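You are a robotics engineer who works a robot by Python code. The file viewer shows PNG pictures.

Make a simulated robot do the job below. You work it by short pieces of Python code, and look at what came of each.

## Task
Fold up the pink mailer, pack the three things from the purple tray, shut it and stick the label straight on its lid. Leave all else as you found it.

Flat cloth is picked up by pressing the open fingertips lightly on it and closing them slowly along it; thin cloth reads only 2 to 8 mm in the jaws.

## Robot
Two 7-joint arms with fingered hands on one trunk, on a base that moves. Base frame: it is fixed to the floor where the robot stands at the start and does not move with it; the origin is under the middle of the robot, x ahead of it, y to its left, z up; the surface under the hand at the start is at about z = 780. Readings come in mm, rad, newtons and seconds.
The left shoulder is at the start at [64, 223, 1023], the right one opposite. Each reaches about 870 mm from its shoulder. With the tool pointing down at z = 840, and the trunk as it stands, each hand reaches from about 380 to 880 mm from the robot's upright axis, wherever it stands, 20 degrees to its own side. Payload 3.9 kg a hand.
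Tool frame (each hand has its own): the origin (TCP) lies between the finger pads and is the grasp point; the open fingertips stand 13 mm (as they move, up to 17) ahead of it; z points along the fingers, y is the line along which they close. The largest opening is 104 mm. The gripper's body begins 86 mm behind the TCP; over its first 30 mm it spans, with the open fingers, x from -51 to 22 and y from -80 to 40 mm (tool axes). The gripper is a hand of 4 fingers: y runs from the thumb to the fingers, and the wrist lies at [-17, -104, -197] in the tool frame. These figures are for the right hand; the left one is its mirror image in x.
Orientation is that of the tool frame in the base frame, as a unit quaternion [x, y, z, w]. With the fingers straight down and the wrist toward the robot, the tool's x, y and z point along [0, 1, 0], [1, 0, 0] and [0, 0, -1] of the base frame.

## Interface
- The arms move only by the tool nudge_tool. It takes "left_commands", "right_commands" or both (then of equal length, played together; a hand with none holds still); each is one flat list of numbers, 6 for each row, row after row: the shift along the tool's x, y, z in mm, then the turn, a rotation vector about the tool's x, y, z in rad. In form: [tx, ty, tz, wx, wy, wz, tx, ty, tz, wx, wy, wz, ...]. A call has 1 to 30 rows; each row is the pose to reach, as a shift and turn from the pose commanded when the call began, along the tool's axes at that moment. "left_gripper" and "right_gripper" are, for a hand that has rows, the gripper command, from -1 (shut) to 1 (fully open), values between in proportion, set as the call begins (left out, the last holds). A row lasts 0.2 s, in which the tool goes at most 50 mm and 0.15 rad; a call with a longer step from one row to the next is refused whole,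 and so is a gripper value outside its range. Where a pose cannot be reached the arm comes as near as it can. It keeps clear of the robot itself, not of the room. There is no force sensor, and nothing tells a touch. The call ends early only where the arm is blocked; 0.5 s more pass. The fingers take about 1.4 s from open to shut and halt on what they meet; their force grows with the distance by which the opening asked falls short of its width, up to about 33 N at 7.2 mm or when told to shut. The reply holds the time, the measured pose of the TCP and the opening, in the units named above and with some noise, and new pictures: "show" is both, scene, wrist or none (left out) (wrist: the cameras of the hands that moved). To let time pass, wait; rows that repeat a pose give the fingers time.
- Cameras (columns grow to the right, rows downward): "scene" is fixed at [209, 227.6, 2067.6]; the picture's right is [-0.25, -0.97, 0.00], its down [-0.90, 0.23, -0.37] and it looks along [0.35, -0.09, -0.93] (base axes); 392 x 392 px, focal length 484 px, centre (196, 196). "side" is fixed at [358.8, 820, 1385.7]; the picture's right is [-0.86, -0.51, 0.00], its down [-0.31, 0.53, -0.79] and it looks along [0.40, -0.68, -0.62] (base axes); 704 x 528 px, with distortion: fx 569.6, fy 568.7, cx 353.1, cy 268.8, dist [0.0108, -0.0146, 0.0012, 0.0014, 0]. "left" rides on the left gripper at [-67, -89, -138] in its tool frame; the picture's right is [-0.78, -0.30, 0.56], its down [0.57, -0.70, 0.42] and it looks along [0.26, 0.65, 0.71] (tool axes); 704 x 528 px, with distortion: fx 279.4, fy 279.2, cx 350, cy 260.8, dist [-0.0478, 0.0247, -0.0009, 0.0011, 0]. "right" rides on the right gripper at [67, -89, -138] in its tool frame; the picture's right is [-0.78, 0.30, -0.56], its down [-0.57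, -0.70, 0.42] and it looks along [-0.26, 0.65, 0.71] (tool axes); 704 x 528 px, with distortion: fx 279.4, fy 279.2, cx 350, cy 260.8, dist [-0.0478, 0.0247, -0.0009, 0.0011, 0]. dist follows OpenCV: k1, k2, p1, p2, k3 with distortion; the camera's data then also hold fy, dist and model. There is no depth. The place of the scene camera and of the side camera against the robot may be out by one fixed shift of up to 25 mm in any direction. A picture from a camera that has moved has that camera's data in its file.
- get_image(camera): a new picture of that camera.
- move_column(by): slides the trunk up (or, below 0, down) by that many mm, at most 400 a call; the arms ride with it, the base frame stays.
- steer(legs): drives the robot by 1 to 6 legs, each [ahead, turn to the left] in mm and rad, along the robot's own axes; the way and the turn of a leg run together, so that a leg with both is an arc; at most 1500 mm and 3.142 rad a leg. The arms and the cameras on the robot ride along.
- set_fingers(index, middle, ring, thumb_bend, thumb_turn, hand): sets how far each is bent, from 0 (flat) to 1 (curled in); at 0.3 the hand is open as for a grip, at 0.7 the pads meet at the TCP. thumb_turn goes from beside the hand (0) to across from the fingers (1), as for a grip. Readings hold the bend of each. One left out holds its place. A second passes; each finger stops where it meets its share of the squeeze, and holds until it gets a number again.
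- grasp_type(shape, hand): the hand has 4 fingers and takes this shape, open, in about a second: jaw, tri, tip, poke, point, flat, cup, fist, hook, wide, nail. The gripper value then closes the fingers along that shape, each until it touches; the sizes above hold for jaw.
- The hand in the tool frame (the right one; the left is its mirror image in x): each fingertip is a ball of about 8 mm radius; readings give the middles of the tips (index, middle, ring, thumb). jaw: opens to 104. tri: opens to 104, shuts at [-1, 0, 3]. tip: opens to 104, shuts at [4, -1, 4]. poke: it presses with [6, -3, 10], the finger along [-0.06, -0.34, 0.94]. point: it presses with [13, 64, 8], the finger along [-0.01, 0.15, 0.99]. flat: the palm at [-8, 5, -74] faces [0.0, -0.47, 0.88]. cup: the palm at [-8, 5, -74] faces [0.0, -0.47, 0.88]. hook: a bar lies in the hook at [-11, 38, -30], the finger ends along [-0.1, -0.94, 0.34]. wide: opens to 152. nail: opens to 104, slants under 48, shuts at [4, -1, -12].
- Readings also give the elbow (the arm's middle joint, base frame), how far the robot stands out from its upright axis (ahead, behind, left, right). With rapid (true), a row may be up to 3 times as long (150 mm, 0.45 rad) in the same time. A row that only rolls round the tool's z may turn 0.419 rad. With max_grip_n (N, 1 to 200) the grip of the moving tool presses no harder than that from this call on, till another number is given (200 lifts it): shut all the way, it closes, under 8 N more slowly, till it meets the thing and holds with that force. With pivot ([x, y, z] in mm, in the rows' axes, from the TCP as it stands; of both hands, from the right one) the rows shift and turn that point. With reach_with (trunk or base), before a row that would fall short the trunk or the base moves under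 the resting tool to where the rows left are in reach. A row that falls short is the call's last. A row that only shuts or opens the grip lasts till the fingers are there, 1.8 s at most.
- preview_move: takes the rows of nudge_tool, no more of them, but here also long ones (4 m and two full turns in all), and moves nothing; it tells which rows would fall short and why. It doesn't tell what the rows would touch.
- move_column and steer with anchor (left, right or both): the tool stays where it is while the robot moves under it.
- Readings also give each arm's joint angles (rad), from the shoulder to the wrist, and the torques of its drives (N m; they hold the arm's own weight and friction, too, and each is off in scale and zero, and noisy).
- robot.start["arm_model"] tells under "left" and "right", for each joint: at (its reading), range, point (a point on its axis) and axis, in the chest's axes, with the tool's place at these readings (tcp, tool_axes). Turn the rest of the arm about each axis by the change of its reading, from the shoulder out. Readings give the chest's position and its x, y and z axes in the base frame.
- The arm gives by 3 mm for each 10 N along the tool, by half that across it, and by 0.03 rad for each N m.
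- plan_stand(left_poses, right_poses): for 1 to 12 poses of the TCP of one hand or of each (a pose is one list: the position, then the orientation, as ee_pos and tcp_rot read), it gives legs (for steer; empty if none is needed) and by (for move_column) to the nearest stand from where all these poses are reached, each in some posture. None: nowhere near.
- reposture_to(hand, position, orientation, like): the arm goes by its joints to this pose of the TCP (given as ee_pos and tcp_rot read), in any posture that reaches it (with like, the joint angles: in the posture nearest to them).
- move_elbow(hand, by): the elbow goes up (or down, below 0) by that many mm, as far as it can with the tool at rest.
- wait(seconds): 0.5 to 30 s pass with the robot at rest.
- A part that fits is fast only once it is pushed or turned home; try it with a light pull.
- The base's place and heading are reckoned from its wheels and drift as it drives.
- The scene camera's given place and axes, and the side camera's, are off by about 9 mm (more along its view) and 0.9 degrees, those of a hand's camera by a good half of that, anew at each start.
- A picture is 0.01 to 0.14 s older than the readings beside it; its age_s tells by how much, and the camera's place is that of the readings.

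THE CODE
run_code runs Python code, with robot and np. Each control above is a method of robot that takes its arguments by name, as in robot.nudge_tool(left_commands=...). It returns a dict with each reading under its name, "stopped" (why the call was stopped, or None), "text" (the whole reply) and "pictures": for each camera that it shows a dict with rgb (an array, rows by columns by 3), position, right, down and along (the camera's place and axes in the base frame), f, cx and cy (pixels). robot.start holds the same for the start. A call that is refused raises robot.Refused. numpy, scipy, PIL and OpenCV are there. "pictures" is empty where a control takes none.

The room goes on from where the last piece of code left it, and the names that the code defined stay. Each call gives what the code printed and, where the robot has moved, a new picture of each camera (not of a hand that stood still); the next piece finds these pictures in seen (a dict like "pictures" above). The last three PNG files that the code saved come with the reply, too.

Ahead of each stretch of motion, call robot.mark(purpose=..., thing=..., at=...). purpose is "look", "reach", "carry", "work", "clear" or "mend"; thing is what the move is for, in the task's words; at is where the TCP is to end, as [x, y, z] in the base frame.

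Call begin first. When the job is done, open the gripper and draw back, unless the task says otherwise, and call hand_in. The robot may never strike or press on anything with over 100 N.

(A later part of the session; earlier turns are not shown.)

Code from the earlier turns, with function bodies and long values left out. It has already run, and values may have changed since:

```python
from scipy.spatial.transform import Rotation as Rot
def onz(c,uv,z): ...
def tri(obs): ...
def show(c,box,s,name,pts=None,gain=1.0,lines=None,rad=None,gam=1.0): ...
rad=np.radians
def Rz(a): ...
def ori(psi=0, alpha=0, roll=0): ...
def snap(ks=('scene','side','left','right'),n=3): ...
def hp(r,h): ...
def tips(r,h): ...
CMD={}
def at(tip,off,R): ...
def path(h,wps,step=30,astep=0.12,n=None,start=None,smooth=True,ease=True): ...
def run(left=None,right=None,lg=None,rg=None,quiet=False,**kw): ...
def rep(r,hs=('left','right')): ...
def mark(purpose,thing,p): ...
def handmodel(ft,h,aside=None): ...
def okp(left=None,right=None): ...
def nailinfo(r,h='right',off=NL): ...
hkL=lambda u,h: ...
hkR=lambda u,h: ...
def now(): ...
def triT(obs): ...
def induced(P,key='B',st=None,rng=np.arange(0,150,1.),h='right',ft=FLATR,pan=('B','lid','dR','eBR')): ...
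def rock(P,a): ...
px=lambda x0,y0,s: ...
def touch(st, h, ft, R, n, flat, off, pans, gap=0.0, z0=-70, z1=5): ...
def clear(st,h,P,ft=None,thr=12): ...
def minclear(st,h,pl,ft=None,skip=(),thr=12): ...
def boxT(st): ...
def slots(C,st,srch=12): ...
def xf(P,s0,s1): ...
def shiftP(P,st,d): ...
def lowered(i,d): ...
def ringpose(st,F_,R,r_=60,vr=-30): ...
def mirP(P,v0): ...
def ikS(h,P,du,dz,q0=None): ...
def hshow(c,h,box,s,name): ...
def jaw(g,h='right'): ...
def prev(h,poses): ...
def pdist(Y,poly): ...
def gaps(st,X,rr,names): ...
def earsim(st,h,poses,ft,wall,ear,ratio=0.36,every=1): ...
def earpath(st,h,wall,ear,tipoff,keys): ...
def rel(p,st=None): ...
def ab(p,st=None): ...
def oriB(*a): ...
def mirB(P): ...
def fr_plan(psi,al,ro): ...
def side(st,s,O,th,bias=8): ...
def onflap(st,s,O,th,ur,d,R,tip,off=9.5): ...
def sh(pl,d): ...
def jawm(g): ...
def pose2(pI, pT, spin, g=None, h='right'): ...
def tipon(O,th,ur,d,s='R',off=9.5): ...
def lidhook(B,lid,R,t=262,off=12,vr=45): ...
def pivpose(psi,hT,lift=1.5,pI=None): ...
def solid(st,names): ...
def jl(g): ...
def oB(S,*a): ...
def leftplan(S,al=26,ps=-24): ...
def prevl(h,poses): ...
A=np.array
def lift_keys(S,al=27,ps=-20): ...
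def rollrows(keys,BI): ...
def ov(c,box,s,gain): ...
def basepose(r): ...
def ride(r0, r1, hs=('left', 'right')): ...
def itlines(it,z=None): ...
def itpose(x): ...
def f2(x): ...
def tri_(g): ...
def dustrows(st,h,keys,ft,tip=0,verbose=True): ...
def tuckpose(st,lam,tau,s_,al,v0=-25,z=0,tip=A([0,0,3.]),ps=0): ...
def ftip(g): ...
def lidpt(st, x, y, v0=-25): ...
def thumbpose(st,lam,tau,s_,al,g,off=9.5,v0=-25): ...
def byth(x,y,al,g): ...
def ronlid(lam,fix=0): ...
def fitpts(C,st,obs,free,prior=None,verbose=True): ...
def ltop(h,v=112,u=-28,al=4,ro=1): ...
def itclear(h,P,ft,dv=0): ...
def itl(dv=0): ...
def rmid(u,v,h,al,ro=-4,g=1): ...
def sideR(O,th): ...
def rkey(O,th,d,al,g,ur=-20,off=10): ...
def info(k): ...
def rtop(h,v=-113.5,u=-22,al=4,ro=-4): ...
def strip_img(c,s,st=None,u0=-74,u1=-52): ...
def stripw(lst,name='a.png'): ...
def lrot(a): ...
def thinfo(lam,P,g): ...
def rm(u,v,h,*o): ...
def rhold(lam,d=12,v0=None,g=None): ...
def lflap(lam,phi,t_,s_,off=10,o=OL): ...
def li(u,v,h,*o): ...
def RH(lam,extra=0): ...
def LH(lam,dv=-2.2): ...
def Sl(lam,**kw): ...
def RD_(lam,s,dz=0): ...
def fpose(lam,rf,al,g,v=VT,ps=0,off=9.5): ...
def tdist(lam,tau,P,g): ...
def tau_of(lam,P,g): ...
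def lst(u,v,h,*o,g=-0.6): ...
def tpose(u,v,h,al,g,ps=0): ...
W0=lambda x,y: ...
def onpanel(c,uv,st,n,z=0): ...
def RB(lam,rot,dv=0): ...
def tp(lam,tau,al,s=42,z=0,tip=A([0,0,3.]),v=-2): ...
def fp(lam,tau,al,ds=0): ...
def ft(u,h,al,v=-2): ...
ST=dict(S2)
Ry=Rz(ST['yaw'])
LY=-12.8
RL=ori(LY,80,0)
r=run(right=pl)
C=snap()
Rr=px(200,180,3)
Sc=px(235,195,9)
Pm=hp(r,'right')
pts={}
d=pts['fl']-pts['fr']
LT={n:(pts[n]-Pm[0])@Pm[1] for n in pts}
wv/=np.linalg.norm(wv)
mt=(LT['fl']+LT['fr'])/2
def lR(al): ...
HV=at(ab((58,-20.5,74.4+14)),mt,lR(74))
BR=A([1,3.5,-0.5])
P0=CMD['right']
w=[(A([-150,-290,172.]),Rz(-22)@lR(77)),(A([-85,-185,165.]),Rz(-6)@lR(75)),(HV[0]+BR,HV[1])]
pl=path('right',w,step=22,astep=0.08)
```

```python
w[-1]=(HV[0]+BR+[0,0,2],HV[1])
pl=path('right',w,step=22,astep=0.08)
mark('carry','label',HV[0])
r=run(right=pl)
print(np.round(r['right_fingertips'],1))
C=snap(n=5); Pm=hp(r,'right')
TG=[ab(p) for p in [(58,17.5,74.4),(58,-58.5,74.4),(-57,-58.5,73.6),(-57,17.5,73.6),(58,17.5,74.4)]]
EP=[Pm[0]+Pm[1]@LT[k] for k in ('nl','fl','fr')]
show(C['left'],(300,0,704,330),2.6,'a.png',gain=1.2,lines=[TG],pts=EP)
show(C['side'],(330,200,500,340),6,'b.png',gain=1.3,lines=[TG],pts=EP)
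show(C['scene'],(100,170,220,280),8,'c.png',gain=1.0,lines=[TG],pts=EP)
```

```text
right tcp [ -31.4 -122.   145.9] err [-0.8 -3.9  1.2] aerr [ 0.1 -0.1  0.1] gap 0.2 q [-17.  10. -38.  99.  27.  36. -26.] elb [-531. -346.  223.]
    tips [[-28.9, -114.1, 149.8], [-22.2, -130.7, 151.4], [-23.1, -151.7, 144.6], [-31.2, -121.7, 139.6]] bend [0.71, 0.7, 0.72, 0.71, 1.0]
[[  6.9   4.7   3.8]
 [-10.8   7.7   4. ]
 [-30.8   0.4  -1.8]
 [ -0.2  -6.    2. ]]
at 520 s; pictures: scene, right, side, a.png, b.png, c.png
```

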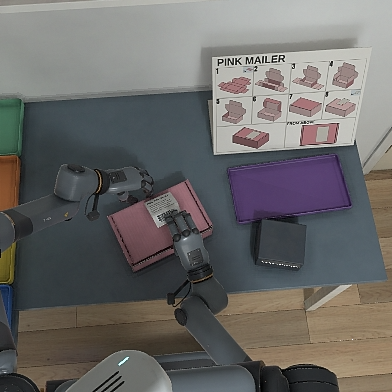

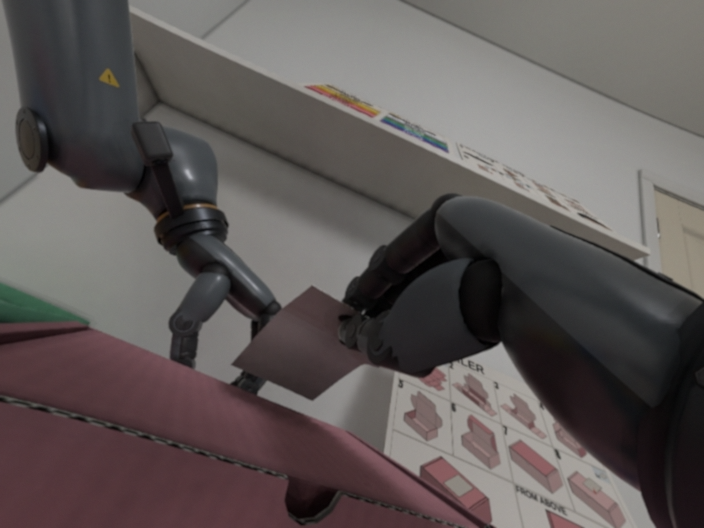

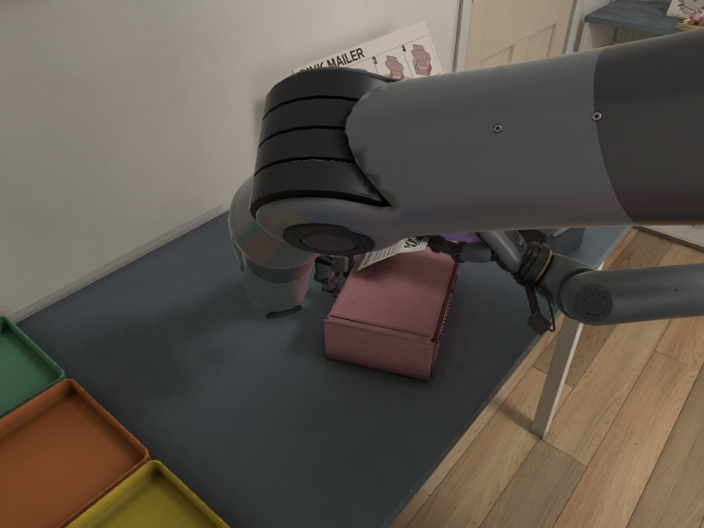

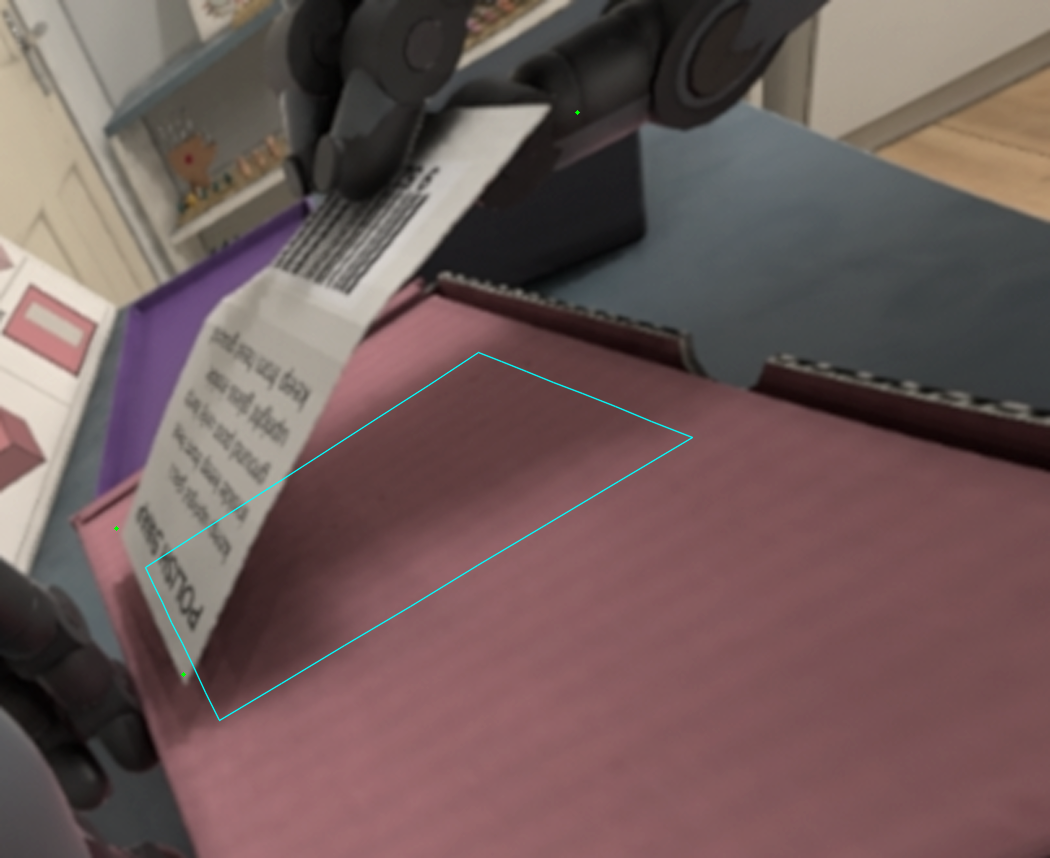

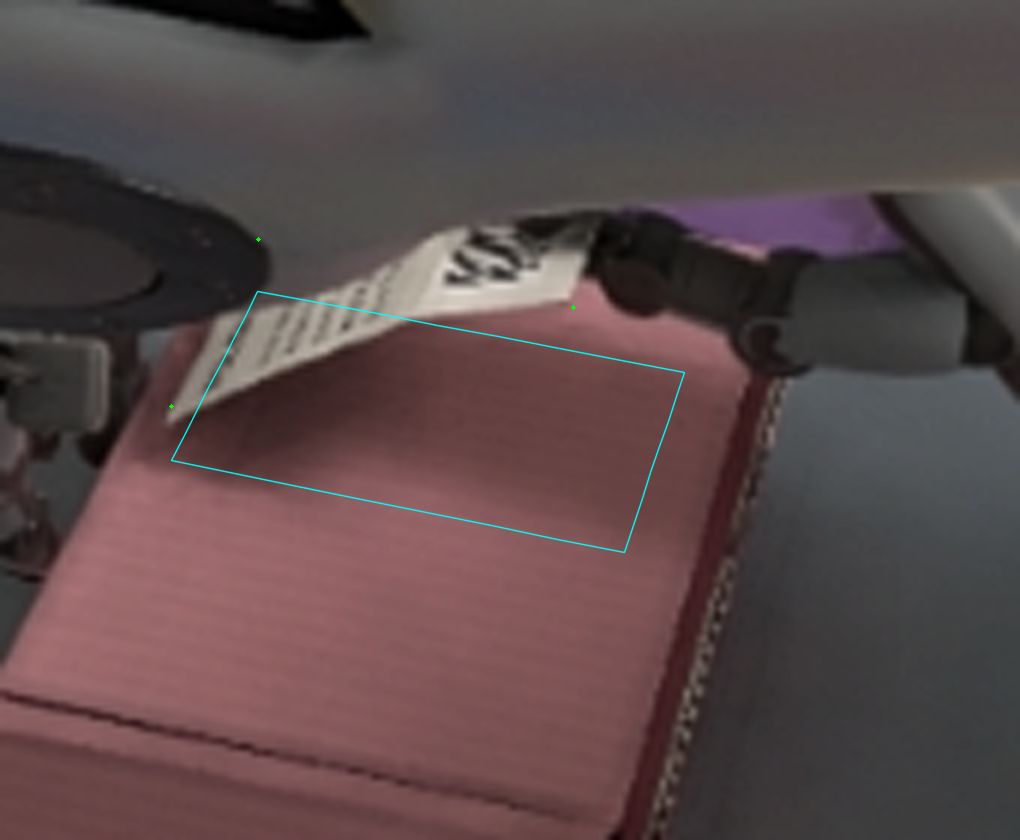

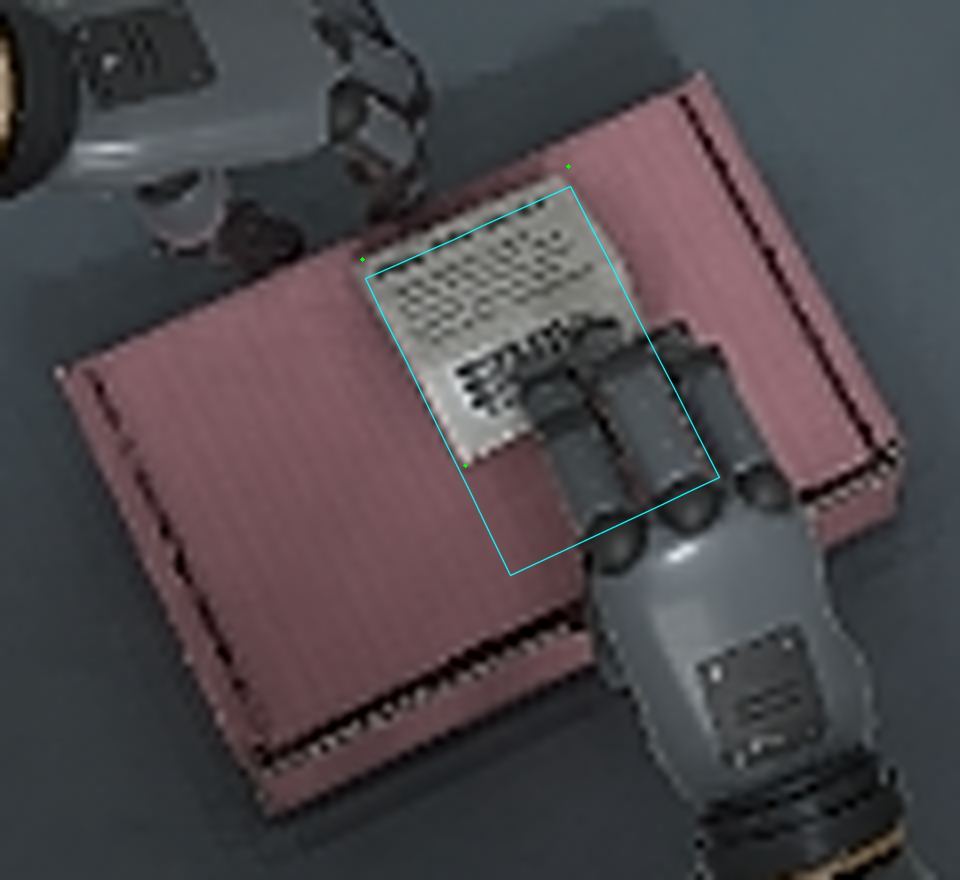

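```python
Lf=px(300,0,2.6); Sd=px(330,200,6); Sc=px(100,170,8)
O={'fl':[('left',Lf(186,684)),('side',Sd(166,423)),('scene',Sc(360,262)),('right',W0(232,365))],
   'fr':[('left',Lf(122,535)),('scene',Sc(562,172)),('right',W0(313,400))],
   'nl':[('left',Lf(551,103)),('side',Sd(570,298)),('scene',Sc(468,465)),('right',W0(311,286))],
   'kl':[('left',Lf(366,328)),('side',Sd(405,320))]}
for n,o in O.items():
    X,e=tri([(C[k],uv) for k,uv in o]); pts[n]=X; print(n,rel(X),e)
def edge(c,p0,p1,w=3,n=24,ch=None,trim=0.1):
    im=c['rgb'].astype(float); g=im@(A(ch) if ch is not None else A([1,1,1])/3)
    from scipy.ndimage import map_coordinates
    p0,p1=A(p0,float),A(p1,float); d=(p1-p0)/np.linalg.norm(p1-p0); nn=A([-d[1],d[0]]); out=[]
    ts=np.linspace(-w,w,int(w*10)+1)
    for f in np.linspace(trim,1-trim,n):
        q=p0+(p1-p0)*f+ts[:,None]*nn-0.5; v=map_coordinates(g,[q[:,1],q[:,0]],order=3,prefilter=False); gr=np.abs(np.gradient(v)); gr=np.maximum(gr-0.5*gr.max(),0)
        out.append(p0+(p1-p0)*f+nn*(gr@ts)/gr.sum())
    return A(out)
def ang3(c,E,h):
    X=A([rel(onz(c,e,h)) for e in E]); m=X.mean(0); d=np.linalg.svd(X[:,:2]-m[:2])[2][0]; a=np.degrees(np.arctan2(d[1],d[0])); a=(a+45)%90-45
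    return round(a,2),m[:2].round(1),round(float(np.std((X[:,:2]-m[:2])@[-d[1],d[0]])),2)
ch=(1,-0.5,-0.5)
c=C['scene']
print('scene back',ang3(c,edge(c,Sc(55,372),Sc(703,72),2.5,60,ch),74.5),'left',ang3(c,edge(c,Sc(55,372),Sc(255,765),2,40,ch),75),'right',ang3(c,edge(c,Sc(703,72),Sc(903,440),2,40,ch),75))
print('scene label far',ang3(c,edge(c,Sc(360,262),Sc(562,172),1.5,24,ch),pts['fl'][2]))
c=C['left']
print('left back',ang3(c,edge(c,Lf(72,522),Lf(195,855),4,30,ch),74.5),'label far',ang3(c,edge(c,Lf(122,535),Lf(186,684),3,20,ch),pts['fl'][2]))
c=C['side']
print('side back',ang3(c,edge(c,W0(324,320),W0(358,258),2,30,ch),74.5),'label far',ang3(c,edge(c,Sd(166,423),Sd(215,322),1.5,20,(1,1,1)),pts['fl'][2]))
```

```text
fl [58.8 18.1 88.6] [1.3, 1.1, 0.1, 1.0]
fr [ 58.1 -56.3  89.3] [0.4, 0.1, 0.4]
nl [-39.   19.1 146.7] [5.2, 0.2, 0.7, 2.5]
kl [ -1.   22.8 136.1] [2.5, 0.7]
scene back (np.float64(0.77), array([73.7,  4.6]), 0.3) left (np.float64(0.79), array([ -4. , 122.7]), 0.23) right (np.float64(0.54), array([   0.8, -118. ]), 0.13)
scene label far (np.float64(-0.63), array([ 58.9, -19.1]), 0.22)
left back (np.float64(0.22), array([ 74.4, -14.9]), 0.11) label far (np.float64(-0.78), array([ 59.5, -16.4]), 0.17)
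side back (np.float64(0.68), array([72.8, 51.9]), 0.28) label far (np.float64(-0.01), array([58.6, -1. ]), 0.12)
at 520 s; pictures: none, as the robot has not moved
```

```python
ST['yaw']+=0.55; Ry=Rz(ST['yaw'])
fm=(pts['fl']+pts['fr'])/2; print(rel(fm))
P0=CMD['right']; Pm=hp(r,'right'); E0=P0[0]-Pm[0]; dR=P0[1]@Pm[1].T
km=ab((-1.5,rel(fm)[1],135.8)); kt=(km-Pm[0])@Pm[1]; L2=np.linalg.norm(fm-km); ph0=np.degrees(np.arcsin((km[2]-fm[2])/L2)); print(kt,L2,ph0)
FE=ab((58.5,-19.8,74.5))
def lp(phi,al,dh=0,slack=0):
    R=Rot.from_rotvec(Ry@[0,1,0]*rad(74-al)).as_matrix()@Rz(1.1)@Pm[1]
    return at(FE+Ry@[-(L2-slack)*np.cos(rad(phi)),0,L2*np.sin(rad(phi))+dh],kt,R)
FT=A(r['right_fingertips'])
for k in [(ph0,74,14),(ph0,74,0),(28,72,0),(20,67,0),(14,62,0),(10,57,0),(7,53,0),(5,50,0)]:
    P=lp(*k); print(np.round(k),rel(P[0]),np.degrees(np.arccos(-P[1][2,2])).round(),{n:v[:2] for n,v in clear(ST,'right',P,FT,25).items()})
print(rel(Pm[0]))
# left press pose
RLf=hp(r,'left')[1]; print((Ry.T@RLf).round(2), np.round(r['left_fingertips'],1))
```

```text
[ 58.3 -19.7  89. ]
[ 1.4 -2.  30.2] 75.93307461161243 38.094964500832624
[38. 74. 14.] [-29.8 -20.7 145.4] 74.0 {}
[38. 74.  0.] [-29.8 -20.7 131.4] 74.0 {}
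[28 72  0] [-36.8 -20.7 121.2] 72.0 {'F': (21.0, 't4'), 'lid': (22.5, 't4'), 'tuck': (23.4, 't4')}
[20 67  0] [-40.  -20.7 114. ] 67.0 {'F': (18.5, 't4'), 'lid': (20.6, 't6'), 'tuck': (21.7, 't6')}
[14 62  0] [-41.  -20.7 108.7] 62.0 {'F': (17.9, 't4'), 'lid': (18.5, 't7'), 'tuck': (20.0, 't7')}
[10 57  0] [-40.7 -20.7 105.7] 57.0 {'F': (18.8, 't6'), 'lid': (17.9, 't10'), 'tuck': (19.6, 't7')}
[ 7 53  0] [-39.9 -20.7 103.4] 53.0 {'F': (19.2, 't6'), 'lid': (15.7, 't10'), 'tuck': (19.4, 't7')}
[ 5 50  0] [-39.1 -20.7 102. ] 50.0 {'F': (19.8, 't6'), 'lid': (14.4, 't10'), 'tuck': (19.6, 't7')}
[-30.1 -20.  145.9]
[[ 1.  -0.  -0.1]
 [-0.  -1.  -0.2]
 [-0.1  0.2 -1. ]] [[ -7.8  17.7   2.7]
 [ 11.7  17.6   4. ]
 [ 31.3  18.9  -0.3]
 [ -0.7 -18.7   2.7]]
at 520 s; pictures: none, as the robot has not moved
```

```python
kf=[(ph0,74,6,0),(ph0,74,0,0),(29,73,0,0.3),(20,70,0,0.4),(12,66,0,0.4),(6,62,0,0.3)]
w=[(lp(*k)[0]+E0,dR@lp(*k)[1]) for k in kf]
print({n:v[:2] for n,v in clear(ST,'right',lp(*kf[-1]),FT,25).items()},rel(lp(*kf[-1])[0]))
pl=path('right',w,step=4.5,astep=0.05)
print(len(pl))
if okp(right=pl):
    mark('carry','label',w[-1][0]); r=run(right=pl)
C=snap(n=5)
TG=[ab(p) for p in [(58.5,18,74.4),(58.5,-57.6,74.4),(-56.5,-57.6,73.6),(-56.5,18,73.6),(58.5,18,74.4)]]
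show(C['left'],(300,0,704,330),2.6,'a.png',gain=1.2,lines=[TG])
show(C['side'],(330,200,500,340),6,'b.png',gain=1.3,lines=[TG])
show(C['scene'],(100,170,220,280),8,'c.png',gain=1.0,lines=[TG])
```

```text
{'F': (8.0, 't6'), 'lid': (8.1, 't7'), 'tuck': (9.5, 't7')} [-42.6 -20.7  98.3]
14
right tcp [ -43.5 -124.8   99. ] err [-1.6 -1.4  2. ] aerr [-0.  -0.2  0.3] gap 0.2 q [-21.   8. -35. 101.  28.  23. -28.] elb [-553. -337.  225.]
    tips [[-40.5, -116.6, 101.8], [-34.5, -132.8, 101.5], [-34.7, -154.3, 98.4], [-44.6, -125.0, 92.8]] bend [0.7, 0.71, 0.72, 0.71, 1.0]
at 523 s; pictures: scene, right, side, a.png, b.png, c.png
```

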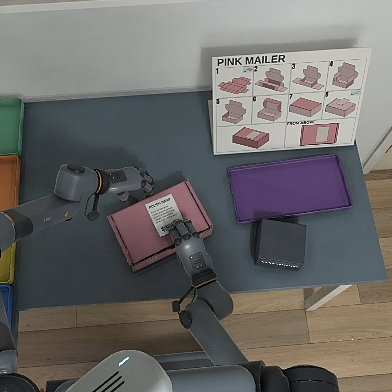

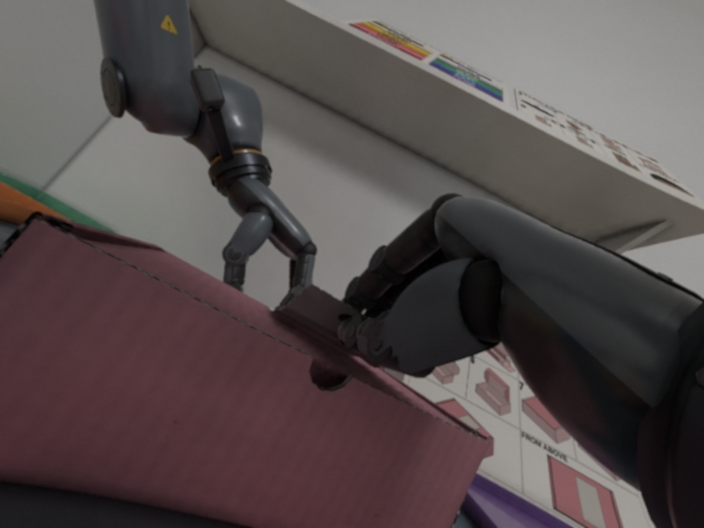

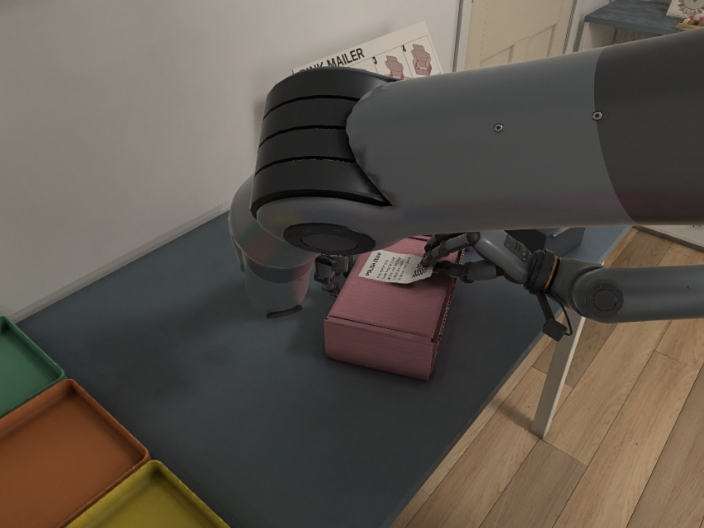

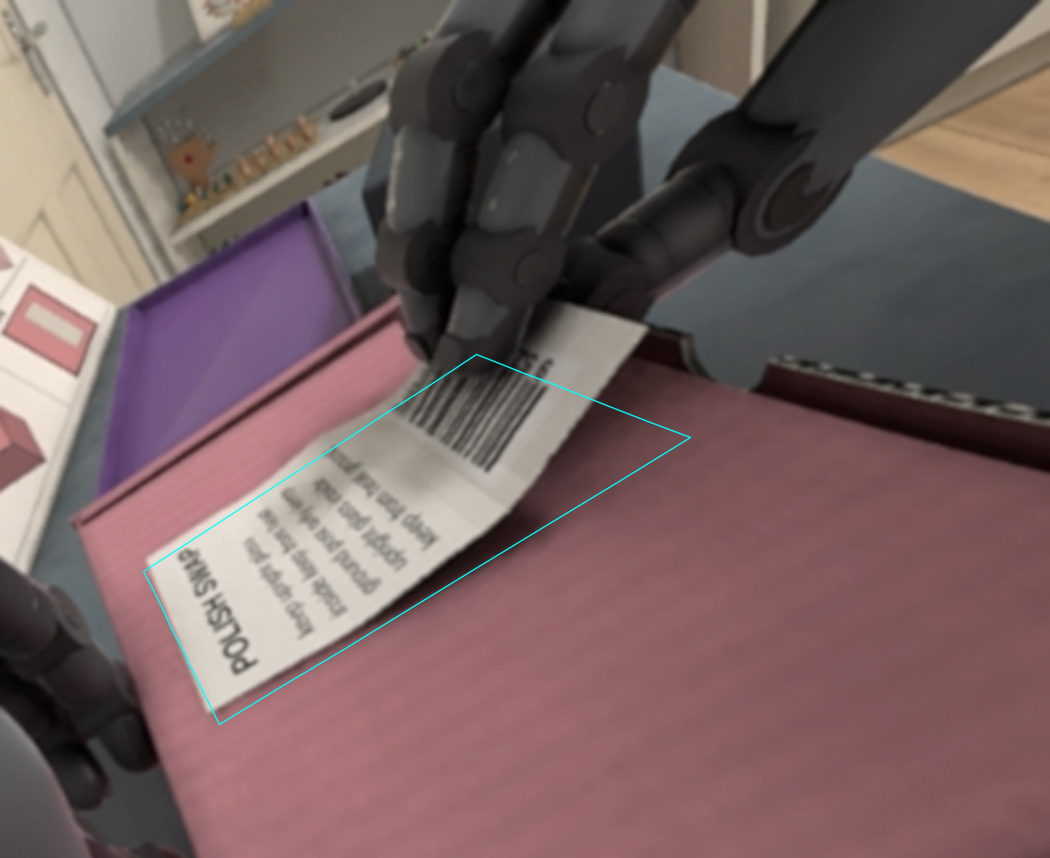

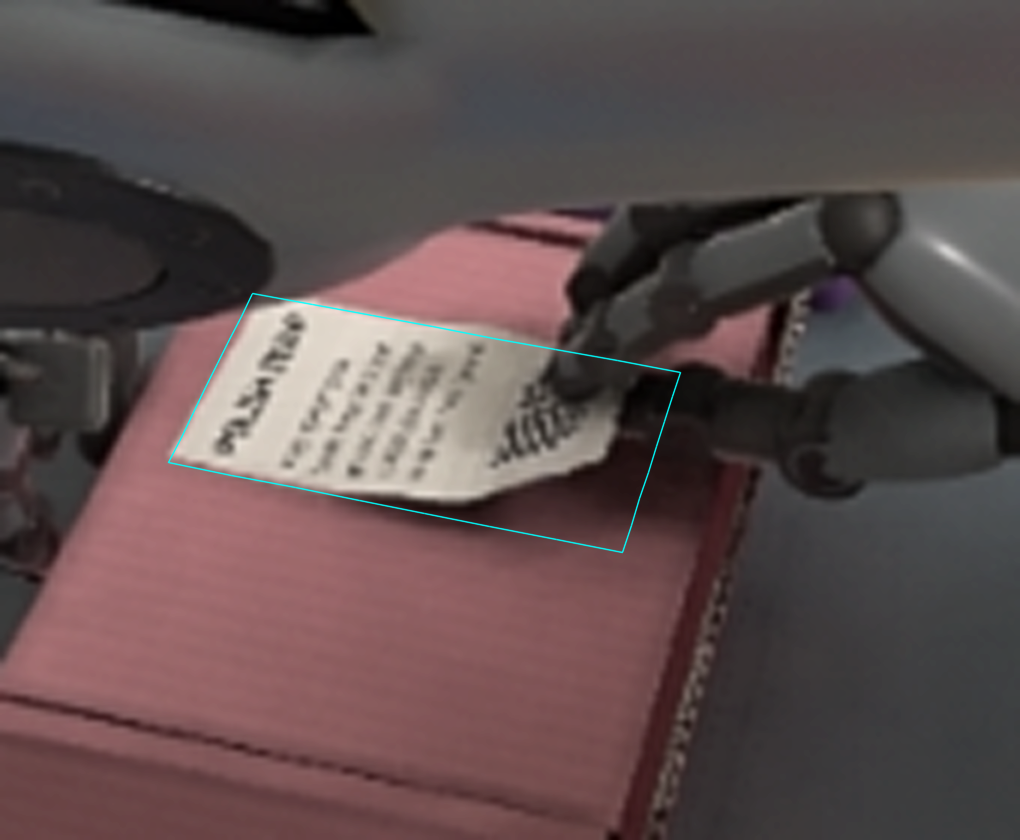

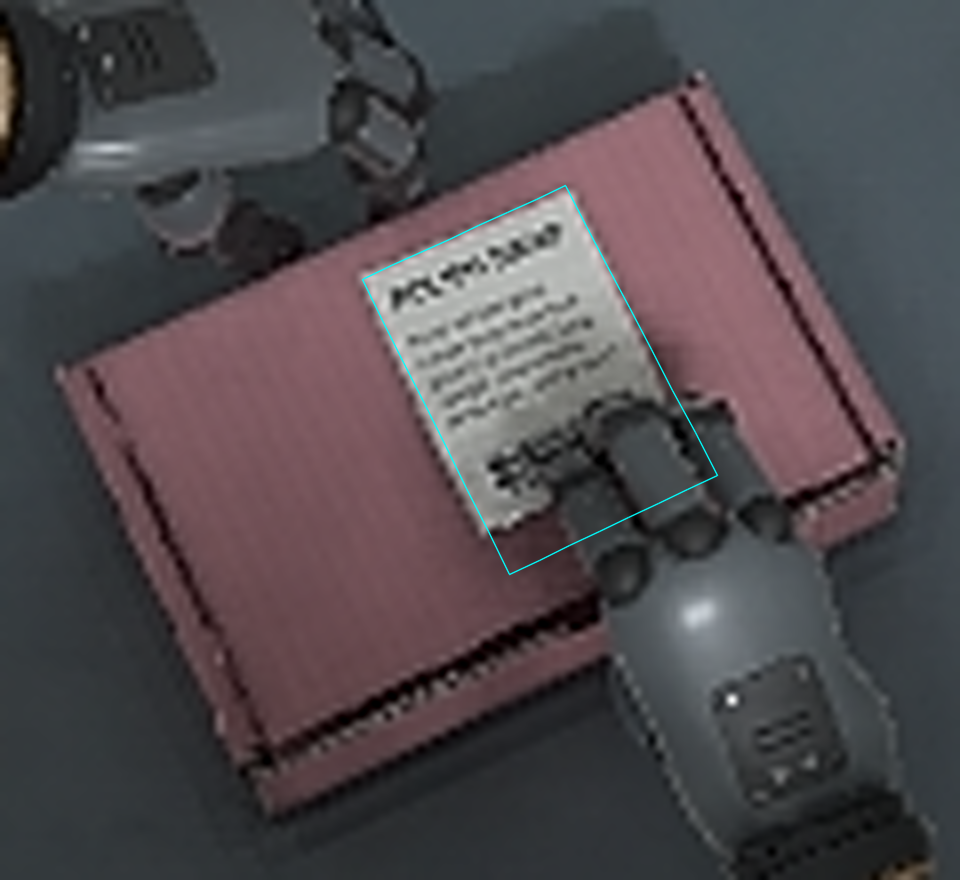

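```python
O={'fl':[('left',Lf(209,714)),('side',Sd(170,460)),('scene',Sc(361,276))],
   'fr':[('left',Lf(145,558)),('side',Sd(250,306)),('scene',Sc(565,190))],
   'nl':[('left',Lf(648,325)),('side',Sd(606,460)),('scene',Sc(484,536))],
   'kl':[('left',Lf(510,515)),('side',Sd(468,502))]}
for n,o in O.items():
    X,e=tri([(C[k],uv) for k,uv in o]); pts[n]=X; print(n,rel(X),e)
c=C['scene']
print('scene back',ang3(c,edge(c,Sc(55,372),Sc(703,72),2.5,60,ch),74.5))
print('scene label far',ang3(c,edge(c,Sc(361,276),Sc(565,190),1.5,24,ch),75),'left',ang3(c,edge(c,Sc(361,276),Sc(445,460),1.5,24,ch),76),'right',ang3(c,edge(c,Sc(565,190),Sc(650,355),1.5,24,ch),76))
c=C['left']
print('left back',ang3(c,edge(c,Lf(72,522),Lf(195,855),4,30,ch),74.5),'label far',ang3(c,edge(c,Lf(145,558),Lf(209,714),3,20,ch),75),'left',ang3(c,edge(c,Lf(209,714),Lf(350,630),3,20,(1,1,1)),75))
c=C['side']
print('side back',ang3(c,edge(c,W0(324,320),W0(358,258),2,30,ch),74.5),'label far',ang3(c,edge(c,Sd(170,460),Sd(250,306),1.5,20,(0,1,1)),75))
```

```text
fl [58.6 17.9 77. ] [2.4, 1.0, 0.1]
fr [ 56.8 -55.9  75.8] [4.0, 2.3, 0.3]
nl [-49.8  21.1 104.1] [5.4, 0.8, 0.5]
kl [-17.7  16.4  79.6] [1.2, 0.5]
scene back (np.float64(0.04), array([73.6,  3.9]), 0.29)
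scene label far (np.float64(-2.64), array([ 57.6, -19.2]), 0.15) left (np.float64(-2.46), array([23.2, 20. ]), 0.1) right (np.float64(-2.35), array([ 23.3, -57. ]), 0.22)
left back (np.float64(-0.35), array([ 74.2, -15.6]), 0.16) label far (np.float64(-2.78), array([ 58.2, -20.3]), 0.05) left (np.float64(-2.79), array([40.7, 14.3]), 0.06)
side back (np.float64(-0.22), array([73.4, 51.2]), 0.18) label far (np.float64(-2.77), array([ 57.5, -15.9]), 0.14)
at 523 s; pictures: none, as the robot has not moved
```

```python
P0=CMD['right']; pv=ab((57.6,-19.2,75))
def rotabout(P,pv,a,d=0): return (pv+Rz(a)@(P[0]-pv)+d,Rz(a)@P[1])
Pn=rotabout(P0,pv,2.5,Ry@[0,-0.3,0])
pl=path('right',[Pn],n=4)
mark('carry','label',Pn[0]); r=run(right=pl)
C=snap(n=6)
def meas(C):
    c=C['scene']
    print('scene back',ang3(c,edge(c,Sc(55,372),Sc(703,72),2.5,60,ch),74.5))
    print('scene label far',ang3(c,edge(c,Sc(361,276),Sc(565,190),2,24,ch),75),'left',ang3(c,edge(c,Sc(361,276),Sc(449,460),2,24,ch),76),'right',ang3(c,edge(c,Sc(565,190),Sc(652,355),2,24,ch),76))
    c=C['side']
    print('side back',ang3(c,edge(c,W0(324,320),W0(358,258),2,30,ch),74.5),'label far',ang3(c,edge(c,Sd(170,460),Sd(250,306),2,20,(0,1,1)),75))
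meas(C); c=C['left']
print('left back',ang3(c,edge(c,Lf(72,522),Lf(195,855),4,30,ch),74.5),'label far',ang3(c,edge(c,Lf(145,558),Lf(209,714),4,20,ch),75))
show(C['left'],(300,0,704,330),2.6,'a.png',gain=1.2,lines=[TG])
show(C['scene'],(100,170,220,280),8,'c.png',gain=1.0,lines=[TG])
```

```text
right tcp [ -40.6 -129.5   99.4] err [-0.4 -1.8  2.4] aerr [-0.2 -0.2  0.2] gap 0.2 q [-20.  12. -36. 101.  28.  23. -26.] elb [-544. -354.  225.]
    tips [[-37.9, -121.1, 102.1], [-31.3, -137.1, 101.9], [-28.9, -157.5, 101.0], [-41.6, -129.7, 93.2]] bend [0.7, 0.71, 0.72, 0.71, 1.0]
scene back (np.float64(0.98), array([73.7,  3.9]), 0.22)
scene label far (np.float64(-1.52), array([ 58.2, -19.2]), 0.11) left (np.float64(-1.2), array([22.9, 17.6]), 0.07) right (np.float64(-0.46), array([ 23.2, -59.1]), 0.26)
side back (np.float64(0.38), array([72.8, 51.4]), 0.27) label far (np.float64(-1.51), array([ 58. , -16.1]), 0.14)
left back (np.float64(0.69), array([ 74.5, -15.9]), 0.17) label far (np.float64(-1.53), array([ 58.6, -20.7]), 0.05)
at 524 s; pictures: scene, right, side, a.png, c.png
```

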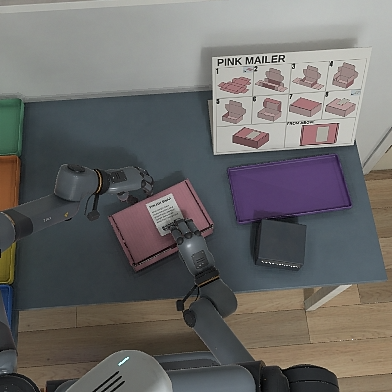

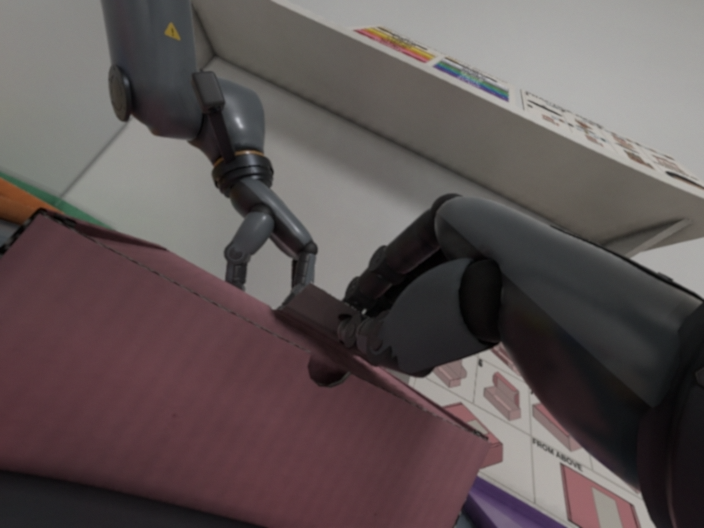

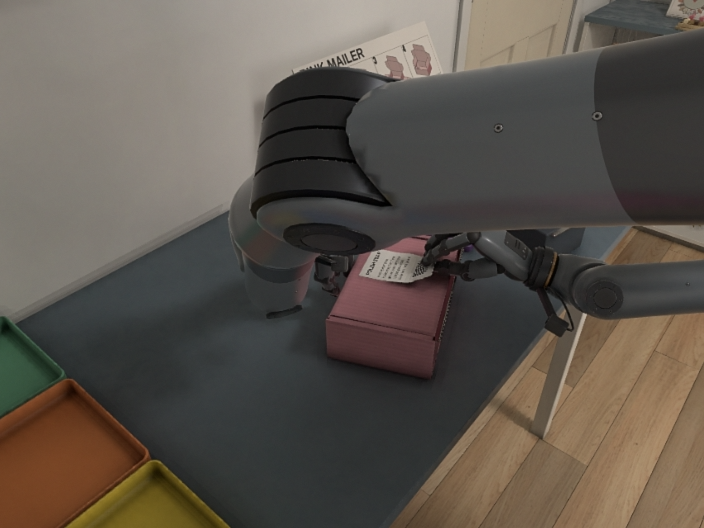

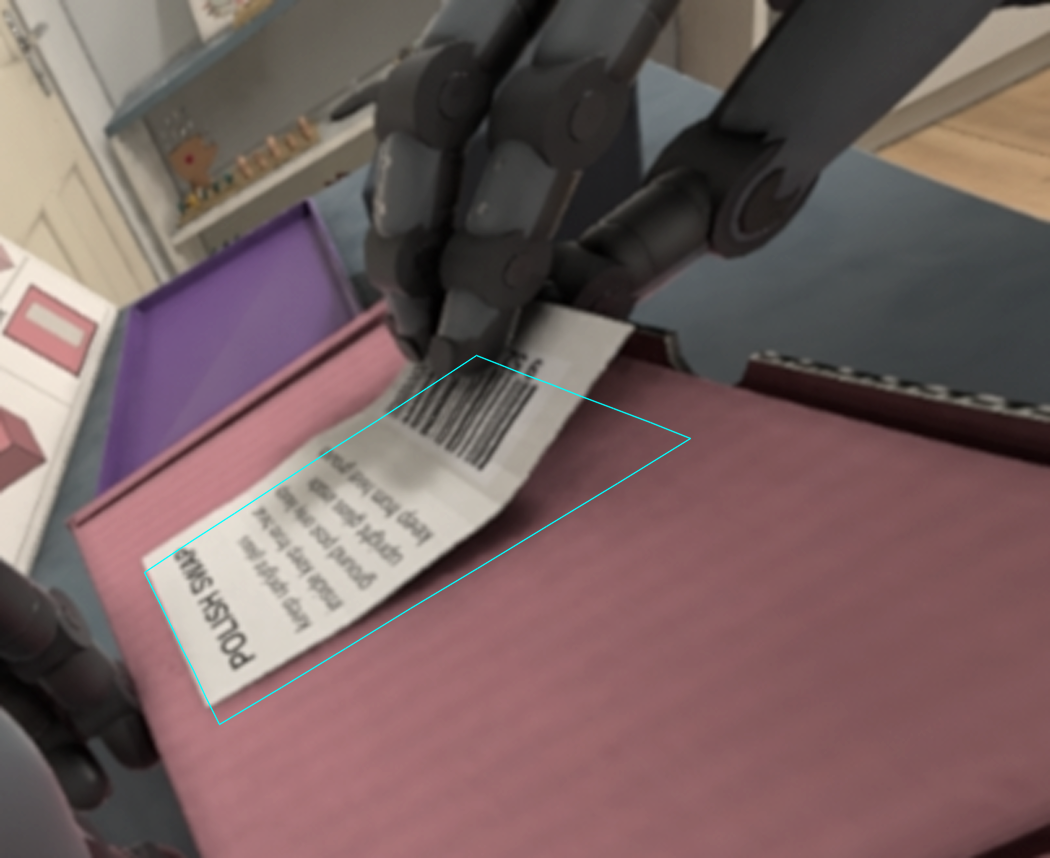

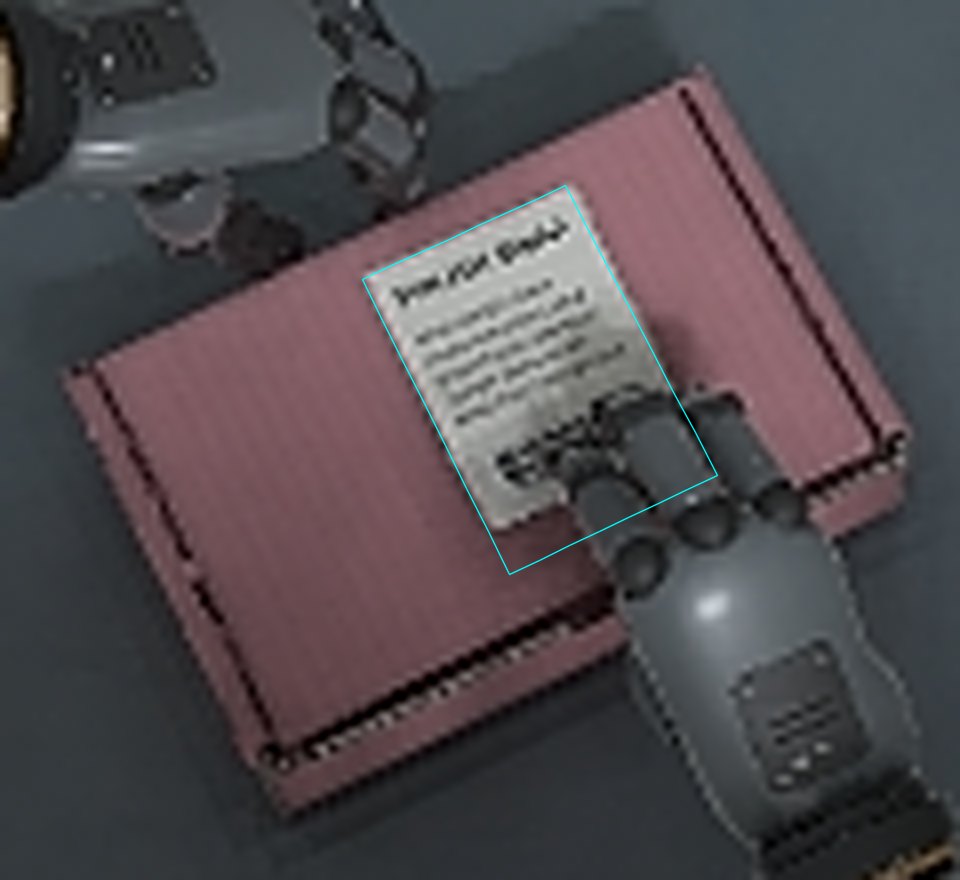

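```python
print(r['text'][:80]); print(rel(CMD['right'][0]),rel(CMD['left'][0]))
FL=jl(-0.4); FL[0,2]=2.7; print(FL)
TL=(FL[0]+FL[1])/4+FL[3]/2
RP=Ry@Rot.from_euler('y',-3.5,degrees=True).as_matrix()@ori(-90,-1,0)
BL=A([0,-3.5,-1.5])
def lpz(u,h,v=-20.5):
    P=at(ab((u,v,h)),TL,RP); return (P[0]+BL,P[1])
P=lpz(38,82.8); print([rel(P[0]-BL+P[1]@f) for f in FL])
P0=CMD['left']
wl=[(P0[0]+Ry@[5,-3,22],P0[1]),lpz(75,104,0),lpz(44,100,-17),lpz(38,87),lpz(38,77.5)]
pll=path('left',wl,step=12,astep=0.08)
Pr=hp(r,'right'); SR,rr=handmodel(r['right_fingertips'],'right'); XR=Pr[0]+SR@Pr[1].T
SL,rl=handmodel(FL,'left')
for P in pll:
    XL=P[0]-BL+SL@P[1].T; d=(np.linalg.norm(XL[:,None]-XR[None],axis=2)-rl[:,None]-rr[None]).min()
    print(rel(P[0]-BL),round(d),{n:v[:2] for n,v in clear(ST,'left',(P[0]-BL,P[1]),FL,6).items()})
print(okp(left=pll))
```

```text
time_s: 524.4
left_ee_pos: [724.4, 232.6, 842.1]
left_tcp_rot: [0.988, 0.098, -0
[-40.4 -21.9  97. ] [89.7 12.  60.8]
[[ -8.5  23.5   2.7]
 [ 11.   23.5   4. ]
 [ 31.7  23.6   0. ]
 [ -0.  -24.4   2.3]]
[array([ 28.9, -44.5,  82. ]), array([ 48.5, -44.4,  81.8]), array([ 68.8, -44.6,  87.1]), array([37.3,  3.4, 83.7])]
[93.8 14.  70.2] 104 {'B': (0.6, 'i11'), 'lid': (2.1, 'i11')}
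[95.6 12.9 78. ] 106 {'B': (5.2, 'i11'), 'lid': (5.6, 'i11')}
[96.  12.1 85.1] 107 {}
[93.6 10.5 92.3] 104 {}
[88.   7.2 99.8] 98 {}
[ 80.1   2.8 105.3] 91 {}
[ 71.8  -1.8 106.7] 82 {}
[ 60.9  -7.8 106.1] 71 {}
[ 50.2 -13.6 104.6] 61 {}
[ 43.  -17.6 102.7] 54 {}
[ 38.5 -20.2  95.8] 50 {}
[ 37.2 -21.   87.7] 48 {'lid': (1.6, 'm11')}
[ 37.2 -21.   80.3] 48 {'B': (1.8, 'r11'), 'lid': (-5.8, 'm11')}
True
at 524 s; pictures: scene, side
```

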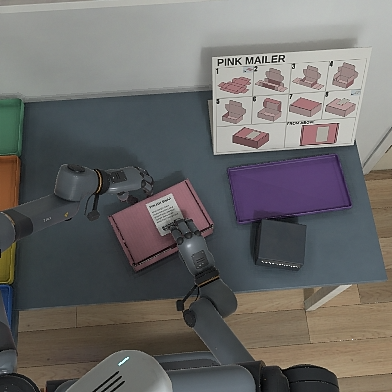

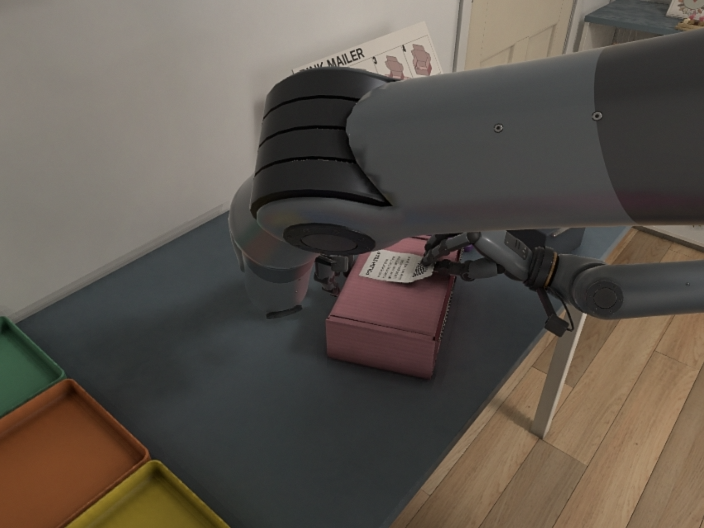

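```python
RP=Ry@Rot.from_euler('y',-3.5,degrees=True).as_matrix()@ori(-90,1.2,0)
P=lpz(38,82.8); print([rel(P[0]-BL+P[1]@f) for f in FL])
wl=[(P0[0]+Ry@[6,-3,22],P0[1]),lpz(75,104,0),lpz(44,100,-17),lpz(38,87)]
pll=path('left',wl,step=12,astep=0.08)+[lpz(38,83.5),lpz(38,80.5),lpz(38,78)]
mark('work','label',pll[-1][0])
r=run(left=pll,lg=-0.4); rep(r,['right'])
print([rel(t) for t in tips(r,'left')])
C=snap()
show(C['left'],(200,60,704,460),2,'a.png',gain=1.3)
show(C['right'],(150,180,520,440),2.8,'b.png',gain=1.8)
show(C['scene'],(100,170,220,280),8,'c.png',gain=1.0,lines=[TG])
```

```text
[array([ 28.9, -44.5,  82.9]), array([ 48.4, -44.4,  82.8]), array([ 68.8, -44.5,  88. ]), array([37.4,  3.5, 82.8])]
left tcp [ 31.7 -98.1  88.9] err [0.5 2.6 9.6] aerr [ 0.  -0.1  0.2] gap 31.8 q [  87.   37. -126.   86.   16.    3.   75.] elb [-169.  208.  509.]
    tips [[32.0, -122.9, 84.6], [51.1, -115.0, 85.7], [70.5, -107.3, 91.9], [22.4, -75.7, 85.7]] bend [0.58, 0.58, 0.58, 0.58, 1.0]
right tcp [ -40.9 -129.2   99.4] err [-0.7 -1.6  2.4] aerr [-0.2 -0.2  0. ] gap 0.2 q [-19.  12. -36. 101.  28.  23. -26.] elb [-545. -357.  225.]
    tips [[-38.2, -120.9, 102.1], [-31.6, -136.9, 102.0], [-30.2, -157.3, 99.0], [-41.9, -129.5, 93.2]] bend [0.71, 0.71, 0.72, 0.71, 1.0]
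[array([ 28.2, -44.9,  84.6]), array([ 48.9, -44.8,  85.7]), array([ 69.7, -45.2,  91.9]), array([37.2,  2.4, 85.7])]
at 528 s; pictures: scene, left, side, a.png, b.png, c.png
```

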